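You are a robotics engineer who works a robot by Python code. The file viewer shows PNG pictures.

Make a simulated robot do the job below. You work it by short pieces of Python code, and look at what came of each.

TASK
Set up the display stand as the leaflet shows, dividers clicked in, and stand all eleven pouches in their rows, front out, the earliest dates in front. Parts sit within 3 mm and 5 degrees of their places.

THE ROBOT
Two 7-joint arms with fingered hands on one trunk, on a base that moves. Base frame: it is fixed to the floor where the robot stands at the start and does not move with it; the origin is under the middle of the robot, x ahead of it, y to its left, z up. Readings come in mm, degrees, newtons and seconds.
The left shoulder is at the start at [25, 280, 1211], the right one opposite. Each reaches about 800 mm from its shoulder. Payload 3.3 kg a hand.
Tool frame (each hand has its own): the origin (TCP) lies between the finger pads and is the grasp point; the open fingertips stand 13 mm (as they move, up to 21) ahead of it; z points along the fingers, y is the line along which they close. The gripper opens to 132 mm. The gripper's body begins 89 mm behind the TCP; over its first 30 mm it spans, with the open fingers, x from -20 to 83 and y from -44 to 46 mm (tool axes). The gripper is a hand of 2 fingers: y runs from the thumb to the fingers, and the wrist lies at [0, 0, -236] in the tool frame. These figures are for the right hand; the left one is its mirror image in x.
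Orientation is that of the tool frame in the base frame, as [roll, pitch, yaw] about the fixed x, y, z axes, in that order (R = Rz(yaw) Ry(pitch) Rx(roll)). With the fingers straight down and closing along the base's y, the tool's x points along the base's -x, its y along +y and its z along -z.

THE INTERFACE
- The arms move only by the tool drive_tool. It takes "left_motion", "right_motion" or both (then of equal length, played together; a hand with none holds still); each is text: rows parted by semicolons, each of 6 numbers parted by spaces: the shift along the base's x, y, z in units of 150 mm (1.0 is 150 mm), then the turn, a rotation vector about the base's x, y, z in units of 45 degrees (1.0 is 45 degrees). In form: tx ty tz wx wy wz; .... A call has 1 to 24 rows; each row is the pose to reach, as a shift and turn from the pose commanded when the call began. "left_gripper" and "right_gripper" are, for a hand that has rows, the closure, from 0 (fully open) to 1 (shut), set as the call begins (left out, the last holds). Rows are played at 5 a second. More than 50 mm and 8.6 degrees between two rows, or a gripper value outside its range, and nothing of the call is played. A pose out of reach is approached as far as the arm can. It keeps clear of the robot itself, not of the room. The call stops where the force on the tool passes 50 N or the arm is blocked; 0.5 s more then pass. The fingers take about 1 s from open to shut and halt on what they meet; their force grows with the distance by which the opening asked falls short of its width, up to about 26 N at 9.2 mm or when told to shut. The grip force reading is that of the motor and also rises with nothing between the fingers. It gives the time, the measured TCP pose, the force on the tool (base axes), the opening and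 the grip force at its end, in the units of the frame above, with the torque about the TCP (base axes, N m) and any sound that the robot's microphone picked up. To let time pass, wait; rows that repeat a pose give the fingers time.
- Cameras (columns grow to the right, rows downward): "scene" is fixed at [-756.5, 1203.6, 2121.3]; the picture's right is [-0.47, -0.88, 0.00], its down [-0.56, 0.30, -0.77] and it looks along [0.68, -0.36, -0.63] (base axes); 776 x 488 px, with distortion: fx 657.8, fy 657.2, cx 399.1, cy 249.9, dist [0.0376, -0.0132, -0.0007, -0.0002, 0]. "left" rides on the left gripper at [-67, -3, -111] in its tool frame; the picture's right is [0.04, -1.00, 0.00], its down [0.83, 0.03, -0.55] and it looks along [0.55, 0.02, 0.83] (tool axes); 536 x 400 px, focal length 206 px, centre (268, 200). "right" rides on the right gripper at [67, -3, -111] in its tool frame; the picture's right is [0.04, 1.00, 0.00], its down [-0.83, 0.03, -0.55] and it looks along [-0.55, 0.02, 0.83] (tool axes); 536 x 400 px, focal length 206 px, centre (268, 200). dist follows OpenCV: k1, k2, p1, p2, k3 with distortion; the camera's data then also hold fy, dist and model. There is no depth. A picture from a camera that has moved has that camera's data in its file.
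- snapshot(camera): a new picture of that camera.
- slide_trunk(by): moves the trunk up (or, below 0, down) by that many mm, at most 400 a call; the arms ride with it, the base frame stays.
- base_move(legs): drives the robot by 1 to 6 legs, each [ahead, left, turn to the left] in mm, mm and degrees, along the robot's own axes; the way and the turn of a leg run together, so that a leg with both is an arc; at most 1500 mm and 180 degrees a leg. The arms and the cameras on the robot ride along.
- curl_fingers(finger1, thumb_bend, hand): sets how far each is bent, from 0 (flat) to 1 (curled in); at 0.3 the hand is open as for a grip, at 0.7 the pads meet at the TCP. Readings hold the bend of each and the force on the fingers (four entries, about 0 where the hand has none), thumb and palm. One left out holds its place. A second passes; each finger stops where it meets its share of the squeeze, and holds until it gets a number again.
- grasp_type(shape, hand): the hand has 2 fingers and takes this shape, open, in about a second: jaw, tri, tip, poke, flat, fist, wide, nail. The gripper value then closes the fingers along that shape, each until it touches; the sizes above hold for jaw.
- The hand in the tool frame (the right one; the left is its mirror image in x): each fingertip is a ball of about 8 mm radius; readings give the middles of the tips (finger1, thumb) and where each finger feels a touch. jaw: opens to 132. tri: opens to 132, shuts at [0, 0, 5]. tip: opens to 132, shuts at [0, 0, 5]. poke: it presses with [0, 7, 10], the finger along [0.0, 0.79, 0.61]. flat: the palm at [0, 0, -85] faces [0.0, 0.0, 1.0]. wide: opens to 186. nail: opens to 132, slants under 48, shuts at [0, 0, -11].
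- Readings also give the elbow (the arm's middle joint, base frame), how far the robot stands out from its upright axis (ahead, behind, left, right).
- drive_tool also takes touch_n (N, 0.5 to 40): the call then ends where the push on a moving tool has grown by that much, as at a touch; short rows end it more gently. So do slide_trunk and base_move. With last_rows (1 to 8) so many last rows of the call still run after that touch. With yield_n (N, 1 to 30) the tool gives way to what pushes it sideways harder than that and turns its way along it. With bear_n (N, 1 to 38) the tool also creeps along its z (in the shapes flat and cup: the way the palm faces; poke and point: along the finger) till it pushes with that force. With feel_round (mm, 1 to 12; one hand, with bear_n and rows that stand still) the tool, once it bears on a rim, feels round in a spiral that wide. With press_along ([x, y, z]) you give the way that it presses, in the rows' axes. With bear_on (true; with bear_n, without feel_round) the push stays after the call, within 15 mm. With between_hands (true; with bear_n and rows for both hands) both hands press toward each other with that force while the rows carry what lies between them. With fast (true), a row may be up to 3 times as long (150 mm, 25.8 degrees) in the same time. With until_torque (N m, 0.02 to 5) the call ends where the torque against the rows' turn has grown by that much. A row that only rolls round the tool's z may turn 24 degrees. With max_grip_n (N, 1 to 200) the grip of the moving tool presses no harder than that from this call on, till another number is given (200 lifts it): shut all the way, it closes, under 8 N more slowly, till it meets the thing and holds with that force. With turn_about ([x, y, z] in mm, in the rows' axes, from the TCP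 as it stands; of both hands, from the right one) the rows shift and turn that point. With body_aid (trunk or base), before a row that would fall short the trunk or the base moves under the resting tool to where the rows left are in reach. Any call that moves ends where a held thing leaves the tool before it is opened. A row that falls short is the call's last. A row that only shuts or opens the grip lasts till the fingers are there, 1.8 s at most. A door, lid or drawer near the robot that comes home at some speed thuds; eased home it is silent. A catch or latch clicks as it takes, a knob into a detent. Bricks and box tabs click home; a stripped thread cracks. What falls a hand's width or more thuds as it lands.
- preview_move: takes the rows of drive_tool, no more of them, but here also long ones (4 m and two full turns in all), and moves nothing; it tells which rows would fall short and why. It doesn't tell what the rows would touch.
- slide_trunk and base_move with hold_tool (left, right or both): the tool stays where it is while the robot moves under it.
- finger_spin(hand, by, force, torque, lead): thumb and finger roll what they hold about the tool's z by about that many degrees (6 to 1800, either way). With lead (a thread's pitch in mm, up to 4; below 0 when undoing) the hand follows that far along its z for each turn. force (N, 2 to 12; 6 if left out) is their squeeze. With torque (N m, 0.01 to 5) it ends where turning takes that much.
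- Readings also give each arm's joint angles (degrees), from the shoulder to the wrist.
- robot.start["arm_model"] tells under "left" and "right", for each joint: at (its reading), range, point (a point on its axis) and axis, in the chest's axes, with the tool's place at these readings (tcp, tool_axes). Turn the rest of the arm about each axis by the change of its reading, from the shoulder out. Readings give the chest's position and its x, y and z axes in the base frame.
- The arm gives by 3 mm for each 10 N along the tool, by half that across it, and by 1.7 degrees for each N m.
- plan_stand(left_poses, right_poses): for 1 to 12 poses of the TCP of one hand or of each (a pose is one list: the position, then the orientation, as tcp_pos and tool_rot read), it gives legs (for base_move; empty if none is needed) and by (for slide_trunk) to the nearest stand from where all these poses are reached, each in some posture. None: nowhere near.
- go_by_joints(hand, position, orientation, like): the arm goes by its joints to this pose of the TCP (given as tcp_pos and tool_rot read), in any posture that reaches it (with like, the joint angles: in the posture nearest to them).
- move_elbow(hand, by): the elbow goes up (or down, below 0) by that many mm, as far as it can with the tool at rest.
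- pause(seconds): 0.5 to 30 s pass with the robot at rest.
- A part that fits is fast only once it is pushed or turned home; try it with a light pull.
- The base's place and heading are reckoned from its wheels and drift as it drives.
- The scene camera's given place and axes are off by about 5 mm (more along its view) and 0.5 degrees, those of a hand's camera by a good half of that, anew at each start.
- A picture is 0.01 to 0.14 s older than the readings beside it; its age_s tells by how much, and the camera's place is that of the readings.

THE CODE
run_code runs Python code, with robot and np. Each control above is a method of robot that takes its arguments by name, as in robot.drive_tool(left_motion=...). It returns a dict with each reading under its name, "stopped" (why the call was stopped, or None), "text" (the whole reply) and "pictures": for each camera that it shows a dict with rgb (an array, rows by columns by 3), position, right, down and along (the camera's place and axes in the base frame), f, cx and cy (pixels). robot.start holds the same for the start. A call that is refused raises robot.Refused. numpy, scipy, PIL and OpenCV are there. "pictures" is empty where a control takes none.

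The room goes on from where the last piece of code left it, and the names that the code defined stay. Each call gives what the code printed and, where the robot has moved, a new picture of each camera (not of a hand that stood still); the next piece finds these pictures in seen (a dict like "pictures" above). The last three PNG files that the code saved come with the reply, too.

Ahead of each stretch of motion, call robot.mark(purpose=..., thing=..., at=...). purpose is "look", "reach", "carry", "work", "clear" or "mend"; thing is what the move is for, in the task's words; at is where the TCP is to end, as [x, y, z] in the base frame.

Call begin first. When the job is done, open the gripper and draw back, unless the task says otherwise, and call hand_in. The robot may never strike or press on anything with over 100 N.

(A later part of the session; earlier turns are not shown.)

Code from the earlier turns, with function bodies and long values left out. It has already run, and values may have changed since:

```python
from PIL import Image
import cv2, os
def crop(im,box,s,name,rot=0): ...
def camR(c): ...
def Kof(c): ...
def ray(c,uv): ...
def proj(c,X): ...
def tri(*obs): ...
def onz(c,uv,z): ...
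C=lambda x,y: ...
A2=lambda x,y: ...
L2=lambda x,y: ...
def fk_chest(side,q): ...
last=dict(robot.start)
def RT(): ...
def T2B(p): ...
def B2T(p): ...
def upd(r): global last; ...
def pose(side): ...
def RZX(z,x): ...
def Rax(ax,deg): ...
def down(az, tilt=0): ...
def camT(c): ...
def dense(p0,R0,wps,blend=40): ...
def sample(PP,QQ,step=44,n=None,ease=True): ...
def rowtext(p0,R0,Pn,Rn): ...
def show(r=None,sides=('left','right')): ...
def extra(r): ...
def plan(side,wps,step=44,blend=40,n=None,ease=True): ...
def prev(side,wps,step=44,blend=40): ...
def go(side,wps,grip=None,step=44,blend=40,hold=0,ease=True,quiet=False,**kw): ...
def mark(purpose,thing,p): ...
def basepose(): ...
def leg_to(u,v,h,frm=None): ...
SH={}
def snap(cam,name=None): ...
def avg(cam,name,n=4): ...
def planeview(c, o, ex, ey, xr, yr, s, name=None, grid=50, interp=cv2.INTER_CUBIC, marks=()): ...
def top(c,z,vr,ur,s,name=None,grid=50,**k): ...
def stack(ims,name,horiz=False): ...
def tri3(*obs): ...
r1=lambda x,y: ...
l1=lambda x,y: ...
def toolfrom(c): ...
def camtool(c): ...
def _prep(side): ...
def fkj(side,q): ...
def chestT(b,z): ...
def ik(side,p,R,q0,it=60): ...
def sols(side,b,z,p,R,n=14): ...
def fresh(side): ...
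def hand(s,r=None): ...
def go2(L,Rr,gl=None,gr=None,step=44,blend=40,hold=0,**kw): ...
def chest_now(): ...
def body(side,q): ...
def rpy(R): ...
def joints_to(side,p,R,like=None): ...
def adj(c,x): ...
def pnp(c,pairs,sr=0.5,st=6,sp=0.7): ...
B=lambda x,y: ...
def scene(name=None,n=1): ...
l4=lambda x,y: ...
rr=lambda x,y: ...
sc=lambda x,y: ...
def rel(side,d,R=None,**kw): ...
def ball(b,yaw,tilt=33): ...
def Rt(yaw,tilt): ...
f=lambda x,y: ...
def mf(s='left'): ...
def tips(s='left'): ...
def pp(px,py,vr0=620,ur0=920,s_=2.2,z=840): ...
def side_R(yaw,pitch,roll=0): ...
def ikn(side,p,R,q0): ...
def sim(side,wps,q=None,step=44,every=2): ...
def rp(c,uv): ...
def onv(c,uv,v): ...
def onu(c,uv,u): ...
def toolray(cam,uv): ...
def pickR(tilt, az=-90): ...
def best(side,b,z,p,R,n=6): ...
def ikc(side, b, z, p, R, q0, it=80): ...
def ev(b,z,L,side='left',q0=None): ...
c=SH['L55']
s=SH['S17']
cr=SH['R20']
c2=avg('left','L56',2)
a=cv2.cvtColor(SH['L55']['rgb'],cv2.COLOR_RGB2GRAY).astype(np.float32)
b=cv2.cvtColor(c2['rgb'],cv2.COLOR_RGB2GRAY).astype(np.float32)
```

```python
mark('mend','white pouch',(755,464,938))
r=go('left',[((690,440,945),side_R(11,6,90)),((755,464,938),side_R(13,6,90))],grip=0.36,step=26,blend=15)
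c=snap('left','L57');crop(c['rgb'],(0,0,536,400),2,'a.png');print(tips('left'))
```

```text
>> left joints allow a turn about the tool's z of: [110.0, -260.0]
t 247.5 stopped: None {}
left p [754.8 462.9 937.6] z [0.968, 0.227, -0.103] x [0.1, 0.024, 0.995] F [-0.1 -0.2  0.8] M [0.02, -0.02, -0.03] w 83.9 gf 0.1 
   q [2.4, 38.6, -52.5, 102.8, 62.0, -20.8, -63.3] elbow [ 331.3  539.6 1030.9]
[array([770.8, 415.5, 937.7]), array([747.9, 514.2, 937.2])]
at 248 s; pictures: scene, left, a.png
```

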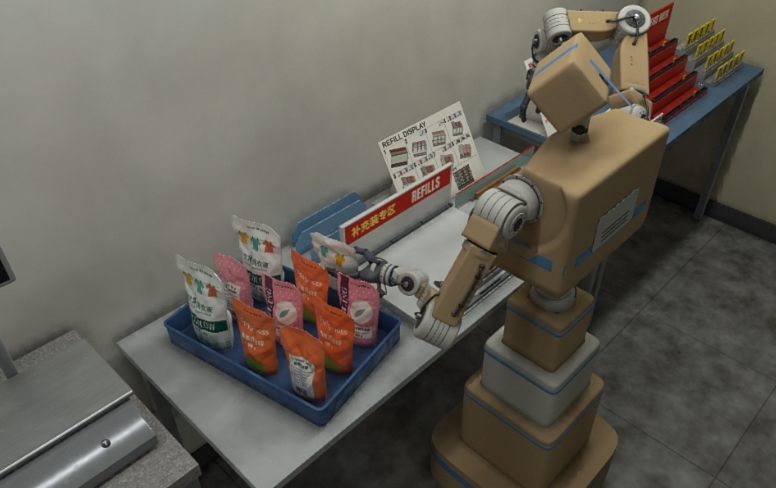

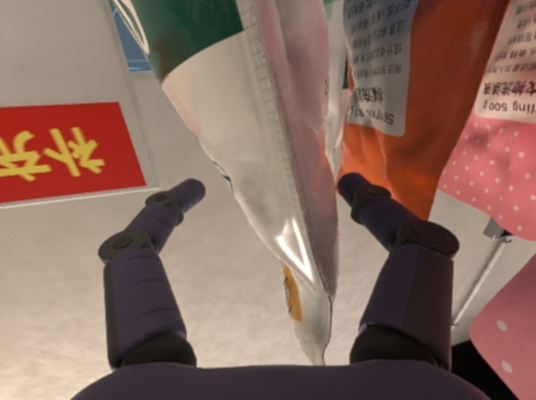

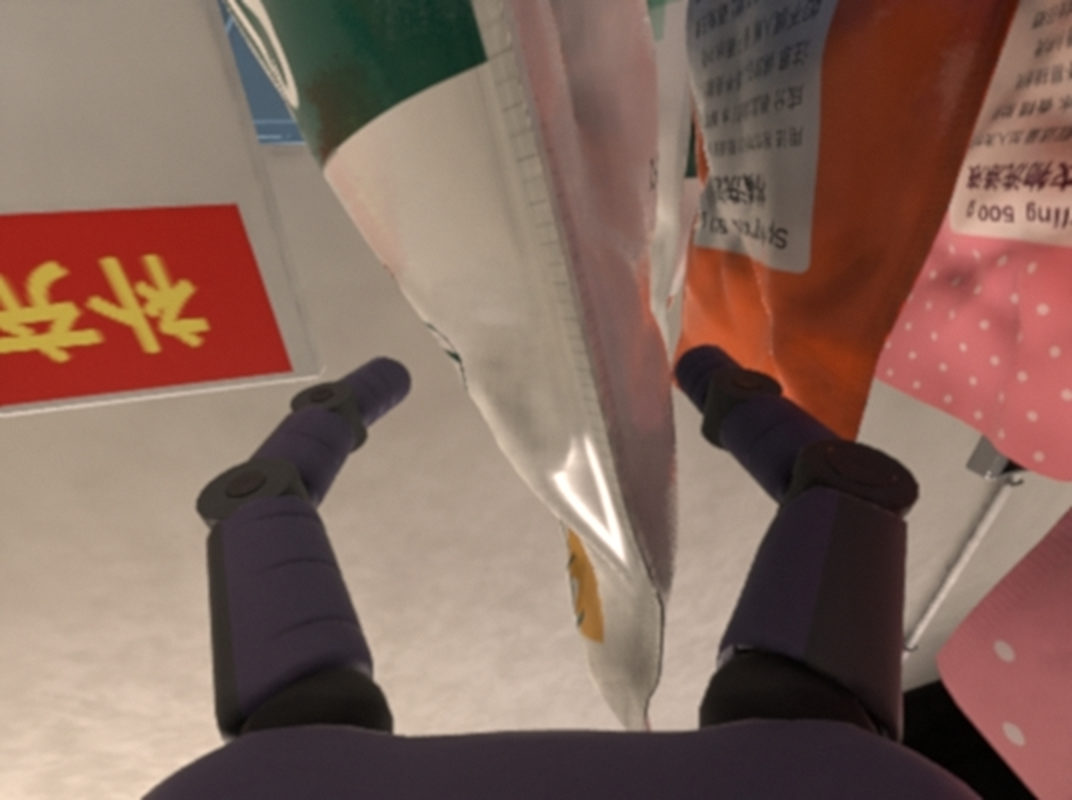

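```python
def tipgap(s): 
    a,b=last[s+'_fingertips'];return float(np.linalg.norm(np.array(a)-np.array(b)))-16
def squeeze(side,maxn=200,fmin=20,gap=4,tmax=6):
    t0=last['clock']
    r=upd(robot.drive_tool(**{side+'_motion':'0 0 0 0 0 0',side+'_gripper':1.0},max_grip_n=maxn))
    while True:
        print(' ',r['clock'],'gap',round(tipgap(side),1),'gf',r[side+'_finger_force'],r[side+'_bend'],mf(side))
        if (r[side+'_finger_force']>fmin and tipgap(side)<gap) or r['clock']-t0>tmax: break
        r=upd(robot.pause(seconds=0.5))
    print(r[side+'_fingertips'],tips(side))
    return r
squeeze('left')
c=snap('left','L58');crop(c['rgb'],(0,0,536,400),2,'a.png')
```

```text
252.1 gap 2.0 gf 26.1 [0.75, 0.58] [ 0.2 -0.3  0. ]
[[-0.3, -5.4, 3.3], [-0.8, -23.3, 1.9]] [array([757. , 468.3, 936.5]), array([751.5, 485.4, 936.1])]
at 252 s; pictures: scene, left, a.png
```

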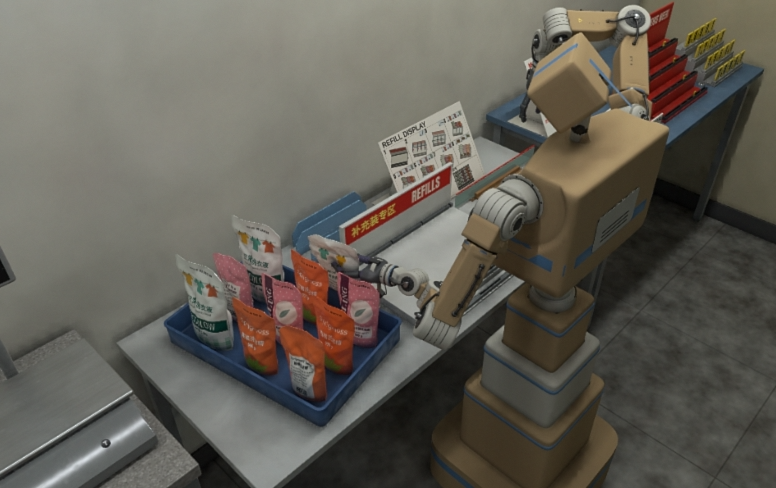

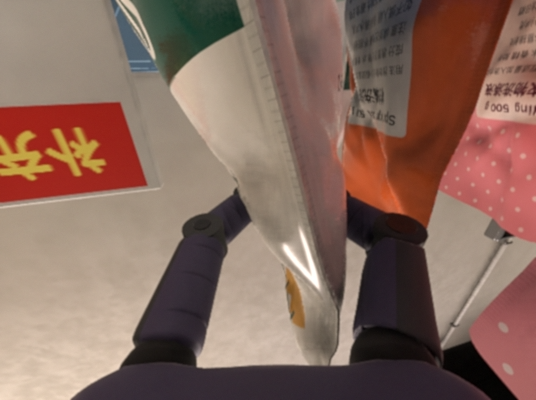

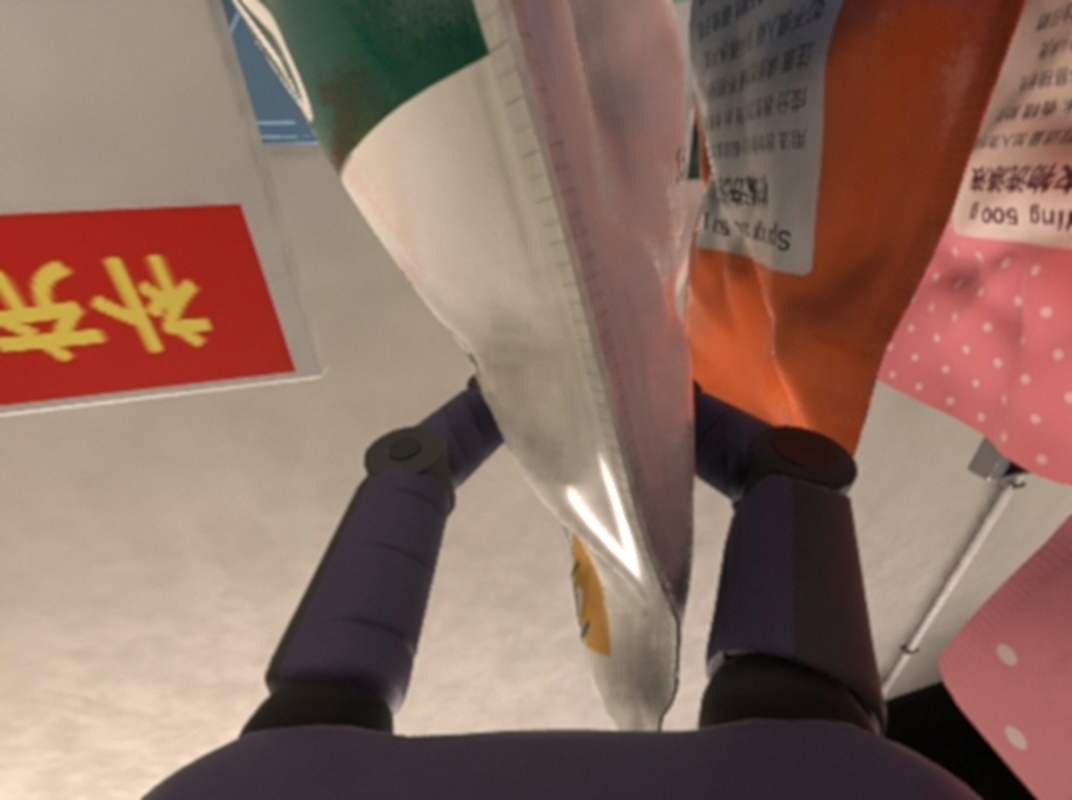

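```python
mark('mend','white pouch',(845,430,972))
r=go('left',[((785,423,968),side_R(13,6,98)),((845,430,972),side_R(13,6,98))],step=14,blend=20)
print(tips('left'))
r=upd(robot.pause(seconds=1));print(mf())
c=snap('left','L59');crop(c['rgb'],(0,0,536,400),2,'a.png')
cr=snap('right','R21');crop(cr['rgb'],(470,120,536,220),8,'c.png')
```

```text
>> left joints allow a turn about the tool's z of: [120.0, -260.0]
t 255.4 stopped: None {}
left p [844.2 432.1 973.2] z [0.968, 0.229, -0.102] x [0.13, -0.113, 0.985] F [-0.5  0.1 -9.8] M [-0.19, -0.01, 0.01] w 11.1 gf 26.1 
   q [17.0, 30.3, -50.4, 94.1, 53.1, -28.3, -72.8] elbow [ 397.6  504.6 1025. ]
[array([845. , 438.3, 974.3]), array([842. , 455.7, 976.4])]
[-0.2  0.2 -9.9]
at 257 s; pictures: scene, left, a.png, c.png
```

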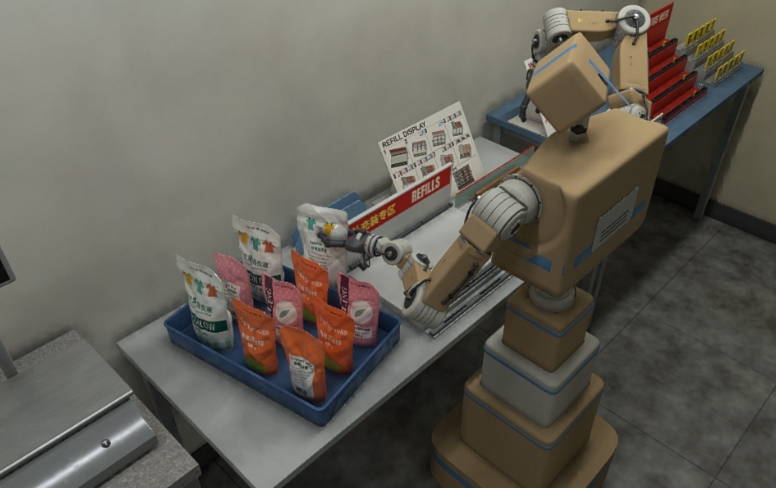

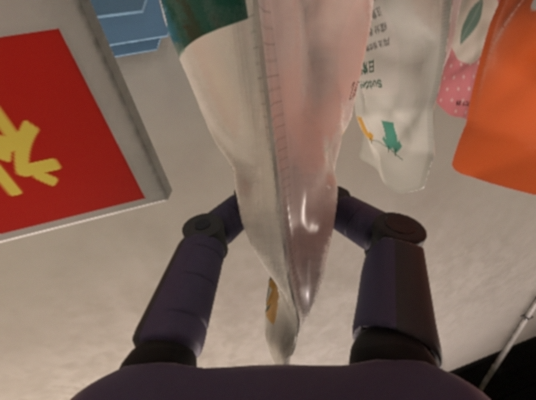

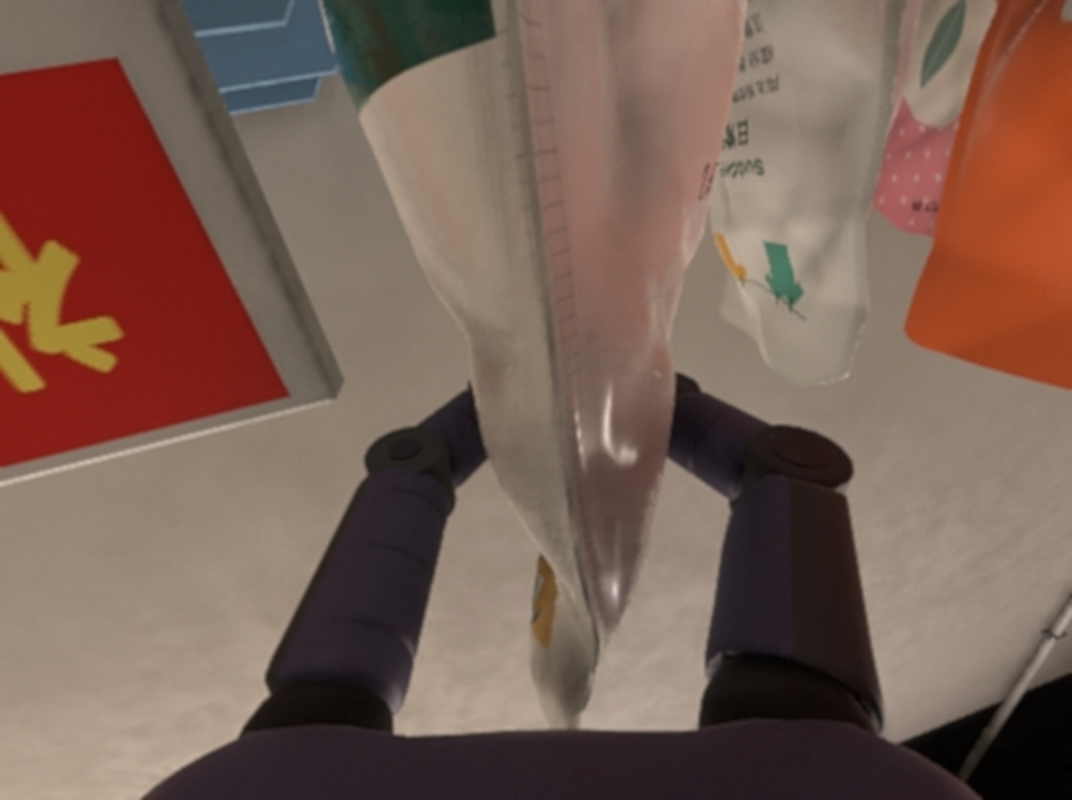

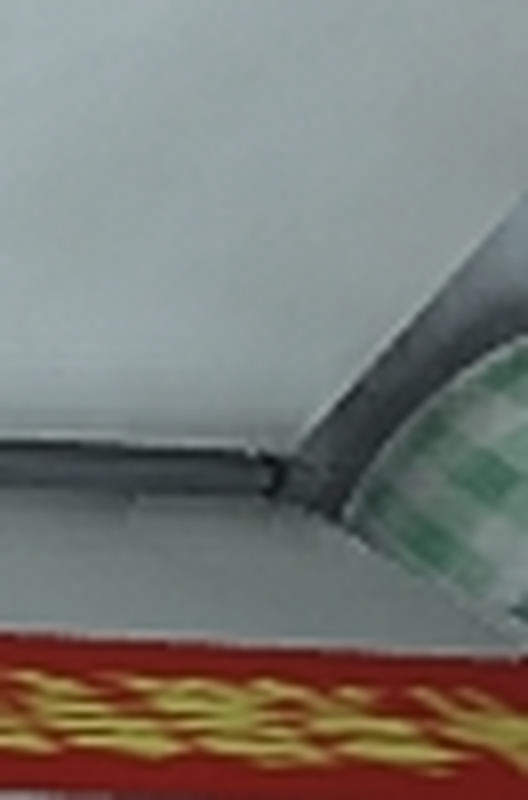

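```python
c=SH['L59'];cr=SH['R21']
print([np.round(onu(c,uv,828)) for uv in [(180,55),(161,0),(372,0),(362,70)]])
for uv in [(470+400/8,120+435/8),(470+345/8,120+518/8),(470+480/8,120+362/8)]:
    print([np.round(onz(cr,uv,z_)) for z_ in (785,795,805)])
```

```text
[array([828., 406., 901.]), array([828., 406., 884.]), array([828., 486., 894.]), array([828., 483., 918.])]
[array([824., 417., 785.]), array([819., 403., 795.]), array([813., 389., 805.])]
[array([857., 425., 785.]), array([851., 410., 795.]), array([845., 396., 805.])]
[array([797., 421., 785.]), array([792., 407., 795.]), array([787., 393., 805.])]
at 257 s; pictures: none, as the robot has not moved
```

```python
mark('carry','white pouch',(845,428,935))
r=go('left',[((845,428,962),side_R(13,6,98)),((845,428,915),side_R(13,6,98))],step=8,blend=5,touch_n=9)
r=upd(robot.pause(seconds=0.5));print(mf(),tips('left'))
c=snap('left','L60');crop(c['rgb'],(0,0,536,400),2,'a.png')
cr=snap('right','R22');crop(cr['rgb'],(470,120,536,220),8,'c.png')
```

```text
>> left joints allow a turn about the tool's z of: [120.0, -240.0]
  >> stopped in row 6 (left hand): the force on the tool changed by as much as was asked; the commanded pose now lies on the row's line, as far along as the tool got
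t 258.9 stopped: stopped in row 6 (left hand): the force on the tool changed by as much as was asked; the commanded pose now lies on the row's line, as far along as the tool got {}
left p [843.1 428.1 942.5] z [0.968, 0.228, -0.106] x [0.136, -0.119, 0.984] F [-0.8  1.3 -1.1] M [-0.03, 0.01, 0.05] w 11.2 gf 25.9 
   q [16.5, 27.4, -51.0, 87.0, 52.4, -23.8, -70.1] elbow [ 396.9  490.9 1015.5]
[-0.5  0.4 -1.6] [array([843.7, 434.2, 943.7]), array([840.8, 450.7, 946. ])]
at 259 s; pictures: scene, left, a.png, c.png
```

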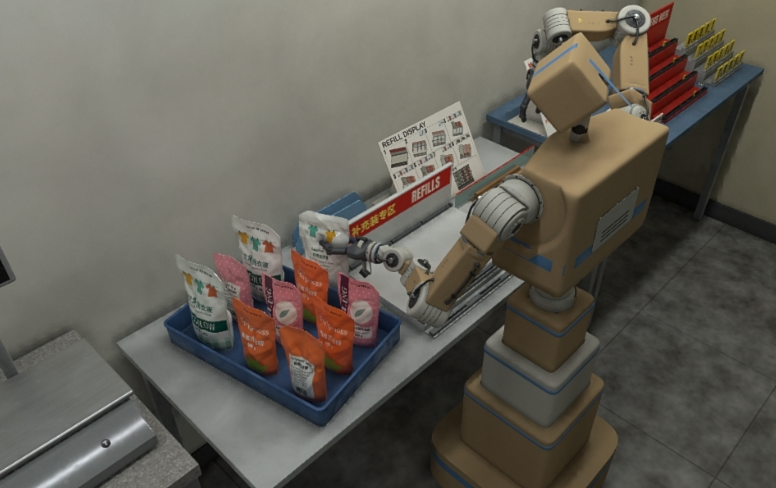

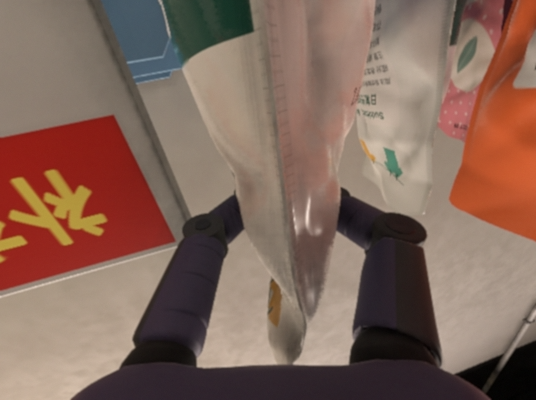

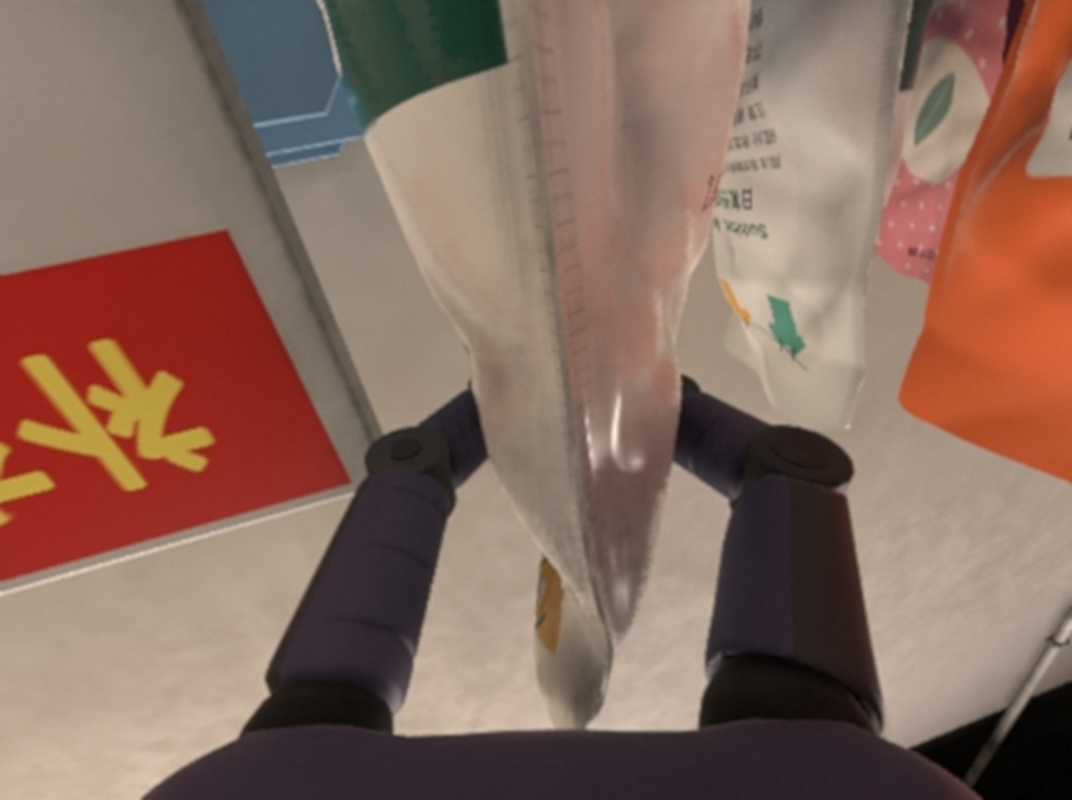

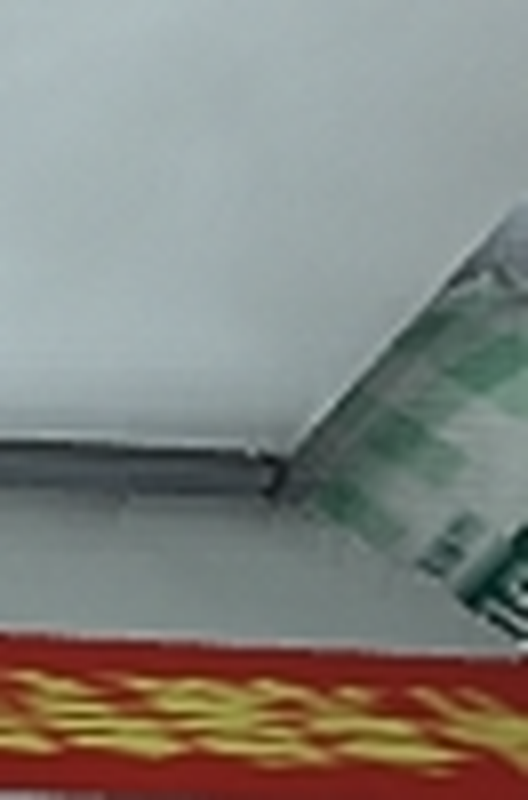

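```python
mark('clear','white pouch',(841,441,940))
r=go('left',[((841,441,939),side_R(13,6,96))],grip=0.52,step=6,ease=False,hold=1)
r=upd(robot.pause(seconds=1));print(mf(),tips('left'))
c=snap('left','L61');crop(c['rgb'],(0,0,536,400),2,'a.png')
```

```text
>> left joints allow a turn about the tool's z of: [150.0, -250.0]
t 260.6 stopped: None {}
left p [842.  440.1 938.7] z [0.97, 0.22, -0.103] x [0.122, -0.074, 0.99] F [-0.7  2.2  0.7] M [-0.03, 0.01, -0.02] w 64.9 gf 0.1 
   q [15.4, 29.2, -49.6, 86.6, 50.3, -22.2, -65.1] elbow [ 389.3  497.1 1021. ]
[-1.2  2.   0.1] [array([854.9, 402.6, 934.1]), array([839.3, 480.4, 942.8])]
at 262 s; pictures: scene, left, a.png
```

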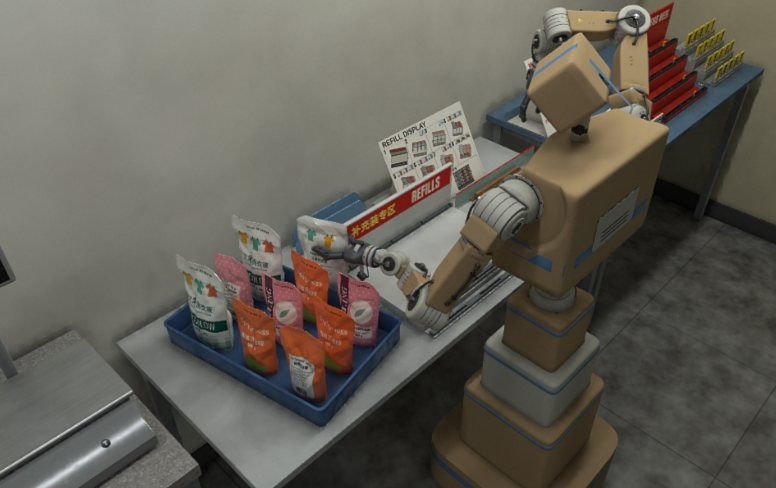

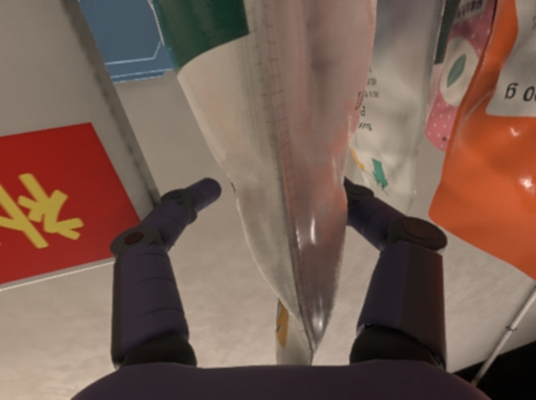

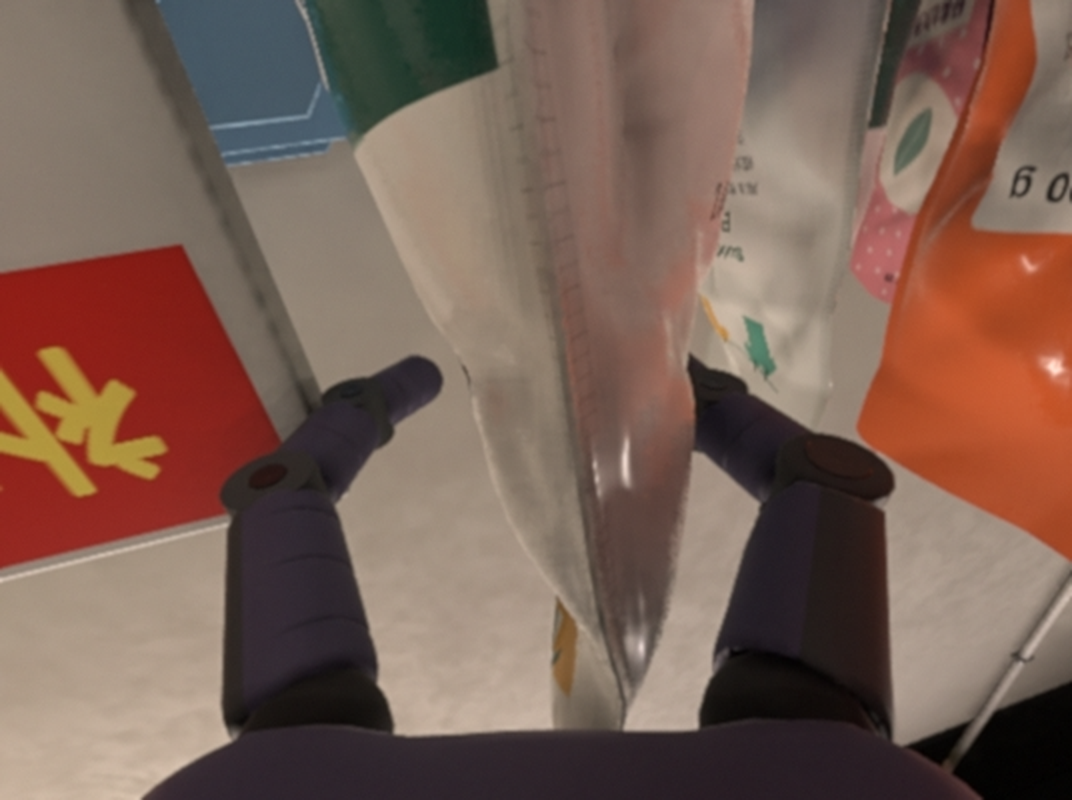

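```python
print('before',[np.round(onu(SH['L60'],uv,828)) for uv in [(160,0),(183,67),(234,175),(375,0),(372,40),(340,170)]])
print('after ',[np.round(onu(SH['L61'],uv,828)) for uv in [(153,0),(178,74),(233,180),(376,0),(373,45),(346,170)]])
print('seam',[np.round(onu(SH['L60'],uv,778)) for uv in [(268,0),(283,150),(303,315)]],[np.round(onu(SH['L61'],uv,778)) for uv in [(262,0),(280,150),(313,350)]])
c=SH['L61'];print('header corner',[np.round(onu(c,uv,838)) for uv in [(80,0),(160,200)]])
cr=snap('right','R23');stack([Image.fromarray(SH[k]['rgb']).crop((470,120,536,220)).resize((528,800),Image.LANCZOS) for k in('R22','R23')],'c.png',True)
s=scene('S18',2);crop(s['rgb'],(260,170,460,360),5,'b.png')
```

```text
before [array([828., 402., 853.]), array([828., 402., 873.]), array([828., 410., 922.]), array([828., 486., 863.]), array([828., 485., 877.]), array([828., 468., 934.])]
after  [array([828., 408., 852.]), array([828., 409., 874.]), array([828., 421., 922.]), array([828., 495., 858.]), array([828., 495., 874.]), array([828., 484., 930.])]
seam [array([778., 427., 873.]), array([778., 425., 902.]), array([778., 423., 969.])] [array([778., 435., 870.]), array([778., 435., 899.]), array([778., 440., 995.])]
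header corner [array([838., 382., 846.]), array([838., 380., 929.])]
at 262 s; pictures: c.png, b.png
```

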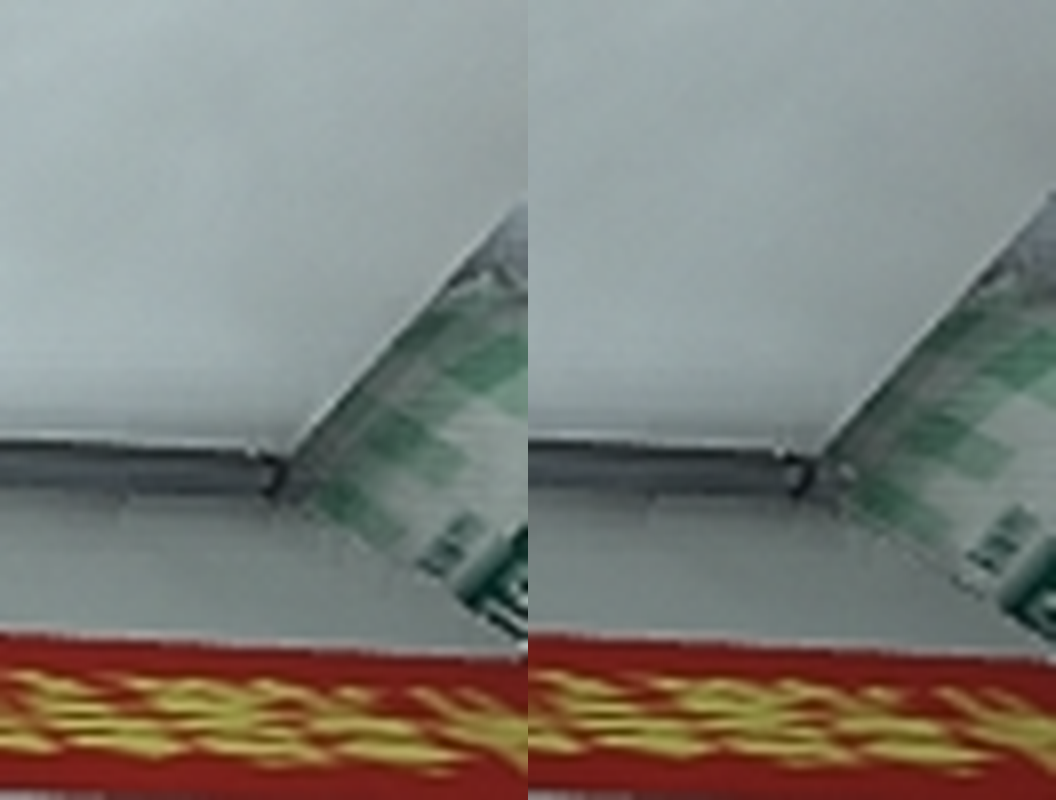

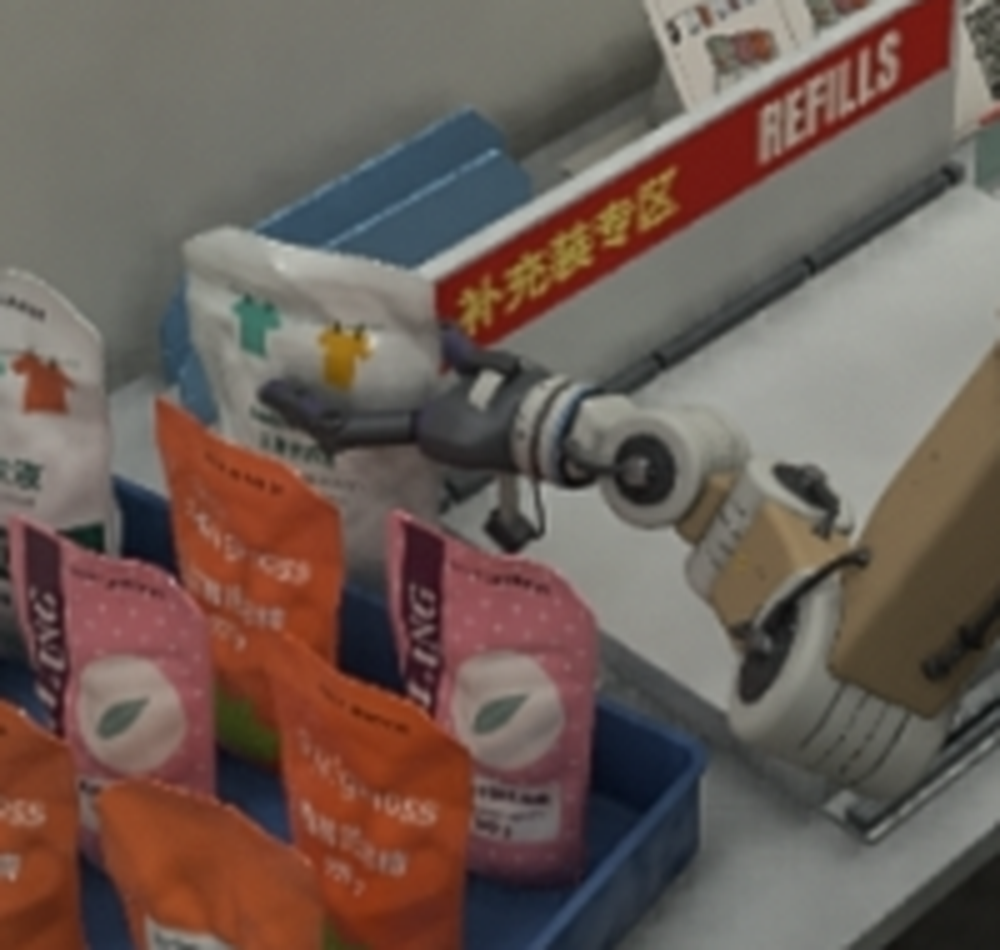

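```python
p,R=pose('left')
mark('clear','white pouch',p-25*R[:,2]+[0,12,6])
r=go('left',[(p-25*R[:,2]+[0,12,6],R)],step=12,grip=0.46)
r=upd(robot.pause(seconds=1));print(mf(),tips('left'))
c=snap('left','L62');crop(c['rgb'],(0,0,536,400),2,'a.png')
```

```text
>> left joints allow a turn about the tool's z of: [120.0, -270.0]
t 262.7 stopped: None {}
left p [819.  445.9 946.4] z [0.971, 0.217, -0.105] x [0.124, -0.074, 0.99] F [-0.2  0.4  0.4] M [-0.03, 0.02, 0.01] w 73.7 gf 0.1 
   q [11.7, 32.5, -49.6, 93.7, 53.0, -23.5, -67.4] elbow [ 372.8  512.6 1021.3]
[-0.1  0.4 -0.6] [array([832.7, 404.4, 942. ]), array([814.7, 489.9, 951.3])]
at 264 s; pictures: scene, left, a.png
```

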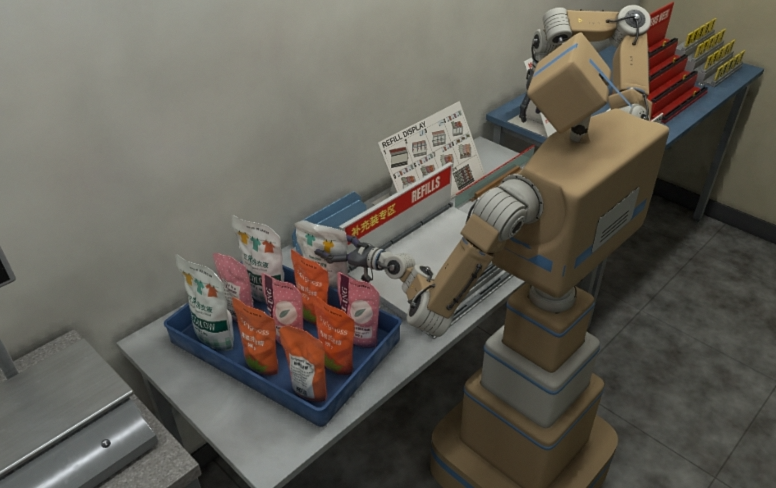

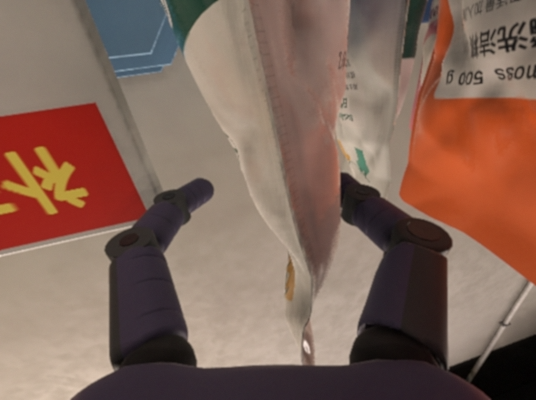

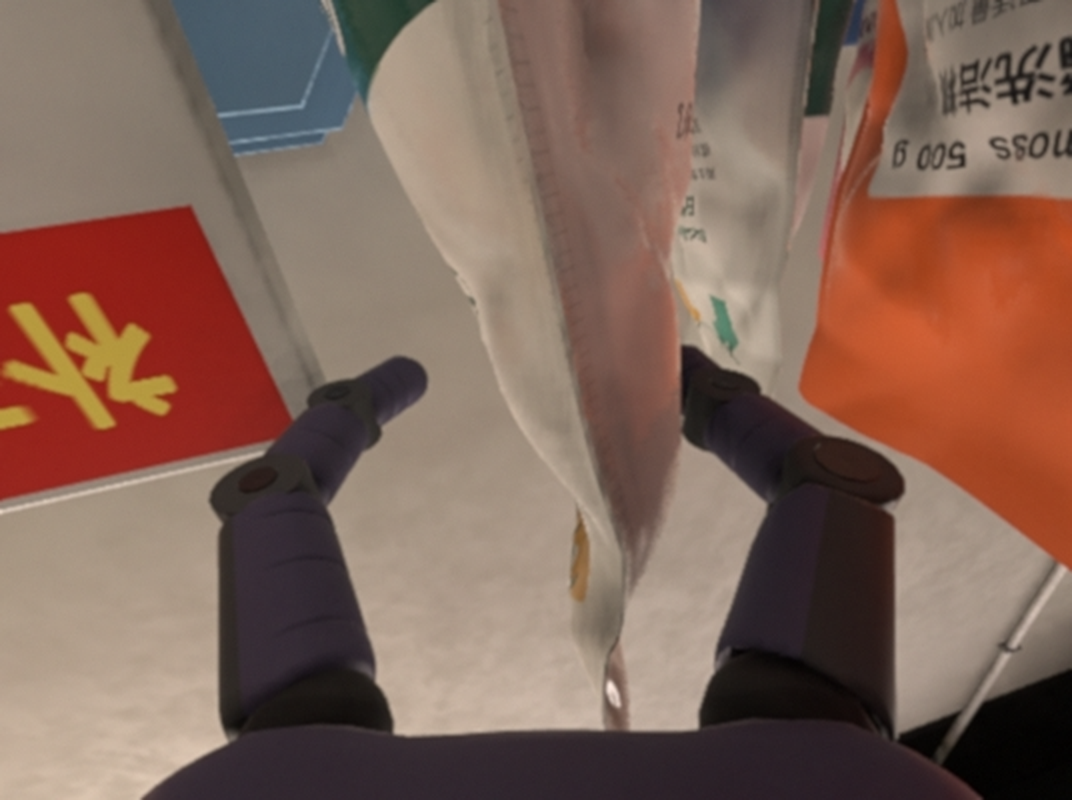

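```python
c=SH['L62']
print('now',[np.round(onu(c,uv,828)) for uv in [(165,0),(184,52),(232,140),(350,0),(347,80),(340,190)]])
print('seam',[np.round(onu(c,uv,778)) for uv in [(245,0),(275,130),(305,260)]])
cr=snap('right','R24');stack([Image.fromarray(SH[k]['rgb']).crop((470,120,536,220)).resize((528,800),Image.LANCZOS) for k in('R23','R24')],'c.png',True)
s=scene('S19',3);crop(s['rgb'],(160,190,400,380),5,'b.png')
stack([Image.fromarray(SH[k]['rgb']).crop((150,0,400,300)).resize((500,600),Image.LANCZOS) for k in('L14','L16','L27')],'a.png',True)
```

```text
now [array([828., 416., 852.]), array([828., 418., 871.]), array([828., 432., 915.]), array([828., 504., 859.]), array([828., 503., 894.]), array([828., 501., 964.])]
seam [array([778., 443., 871.]), array([778., 447., 906.]), array([778., 454., 971.])]
at 264 s; pictures: c.png, b.png, a.png
```

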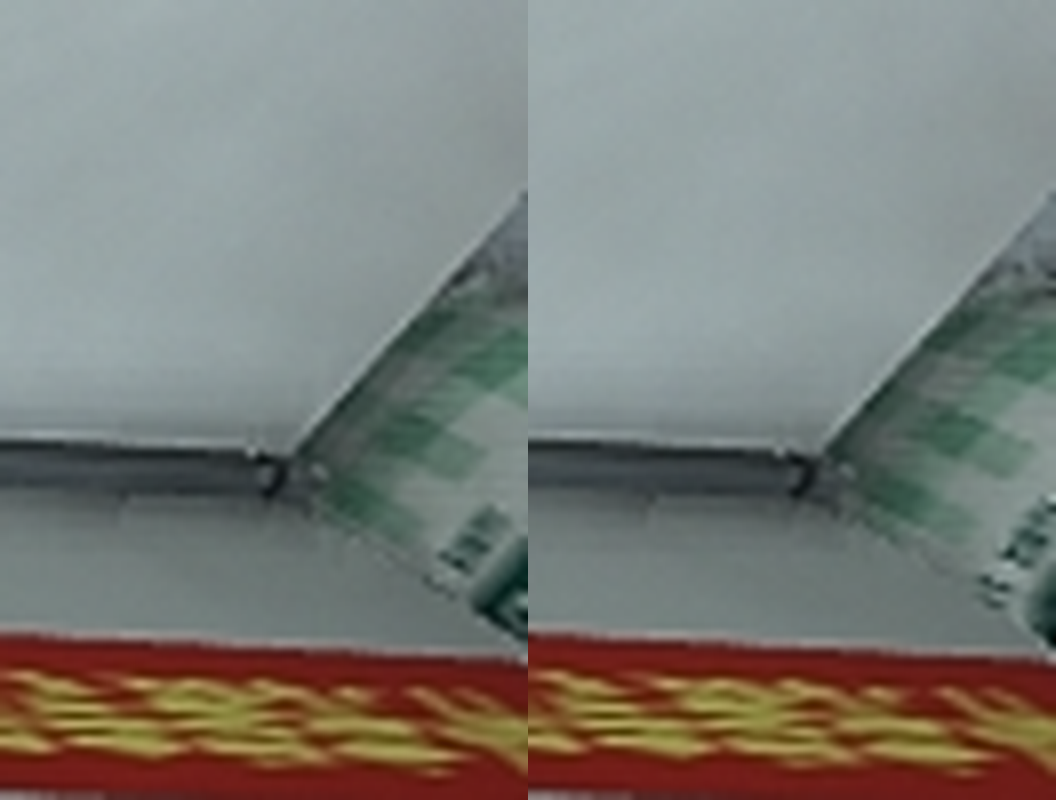

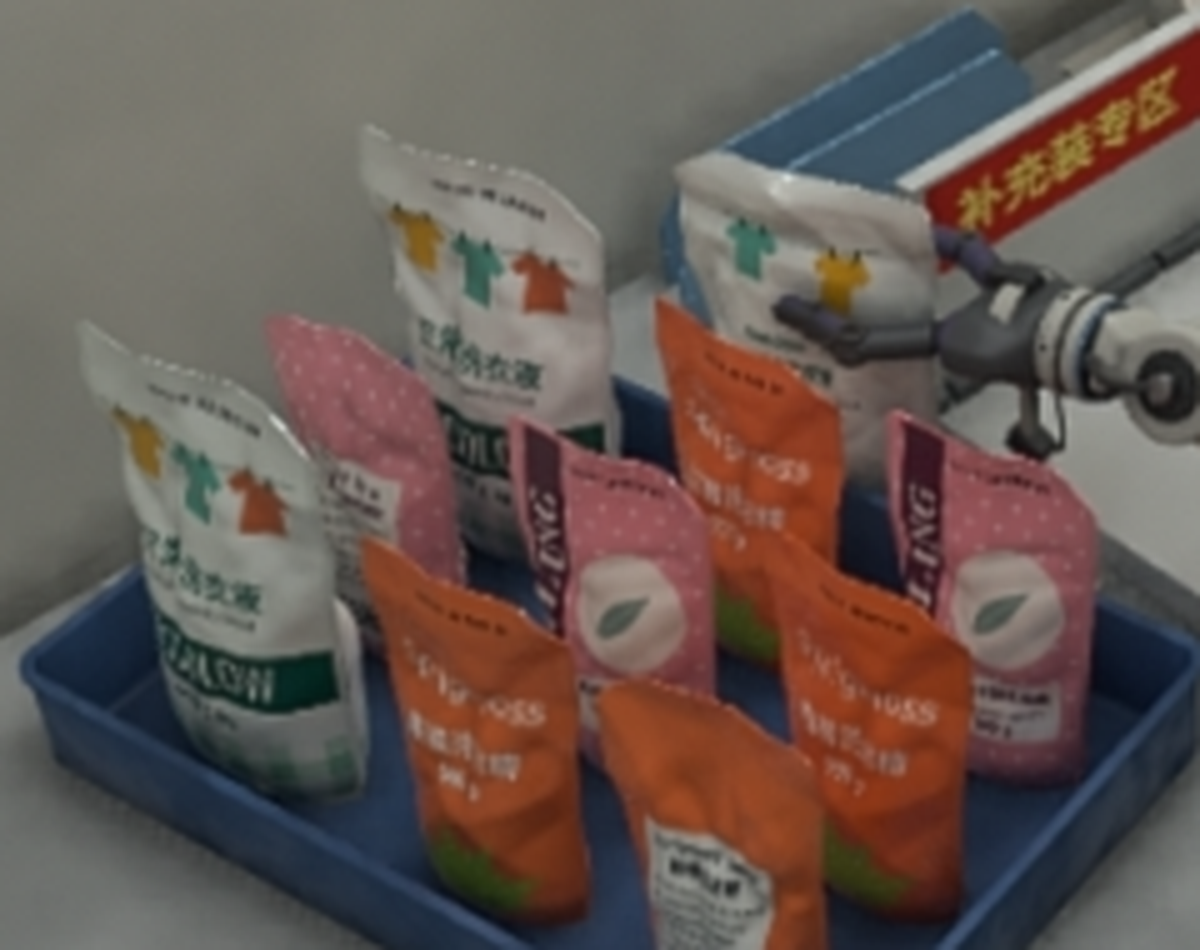

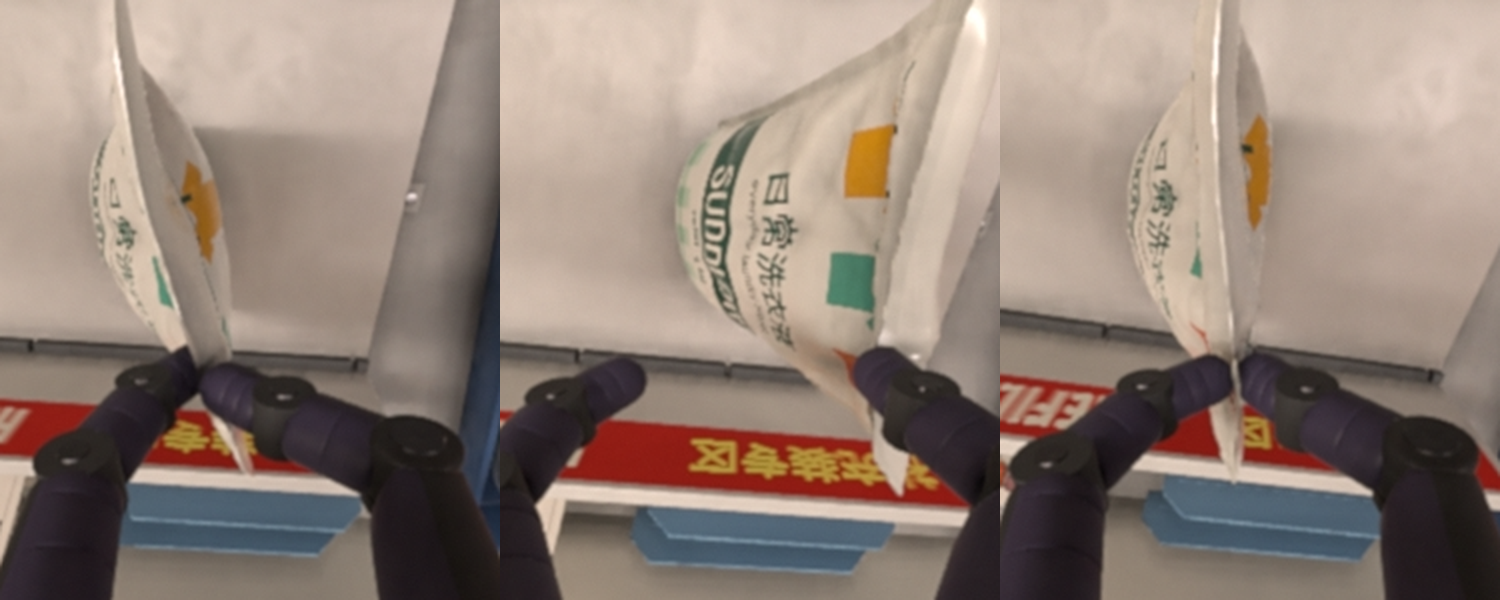

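```python
mark('mend','white pouch',(828,414,976))
r=go('left',[((824,440,974),side_R(13,6,92)),((828,414,976),side_R(13,6,92))],step=7,blend=10)
r=upd(robot.pause(seconds=1));print(mf(),tips('left'))
c=snap('left','L63');crop(c['rgb'],(0,0,536,400),2,'a.png')
cr=snap('right','R25');stack([Image.fromarray(SH[k]['rgb']).crop((470,120,536,220)).resize((528,800),Image.LANCZOS) for k in('R22','R25')],'c.png',True)
```

```text
>> left joints allow a turn about the tool's z of: [110.0, -260.0]
t 266.6 stopped: None {}
left p [829.3 416.  976.2] z [0.97, 0.221, -0.103] x [0.109, -0.013, 0.994] F [-0.4  0.2  1. ] M [-0.0, 0.03, -0.02] w 71.0 gf 0.2 
   q [14.3, 28.0, -49.2, 97.7, 55.1, -28.0, -72.5] elbow [ 391.1  494.1 1016.6]
[-0.   1.   0.6] [array([843.6, 374.3, 974. ]), array([824.8, 460.3, 977.4])]
at 268 s; pictures: scene, left, a.png, c.png
```

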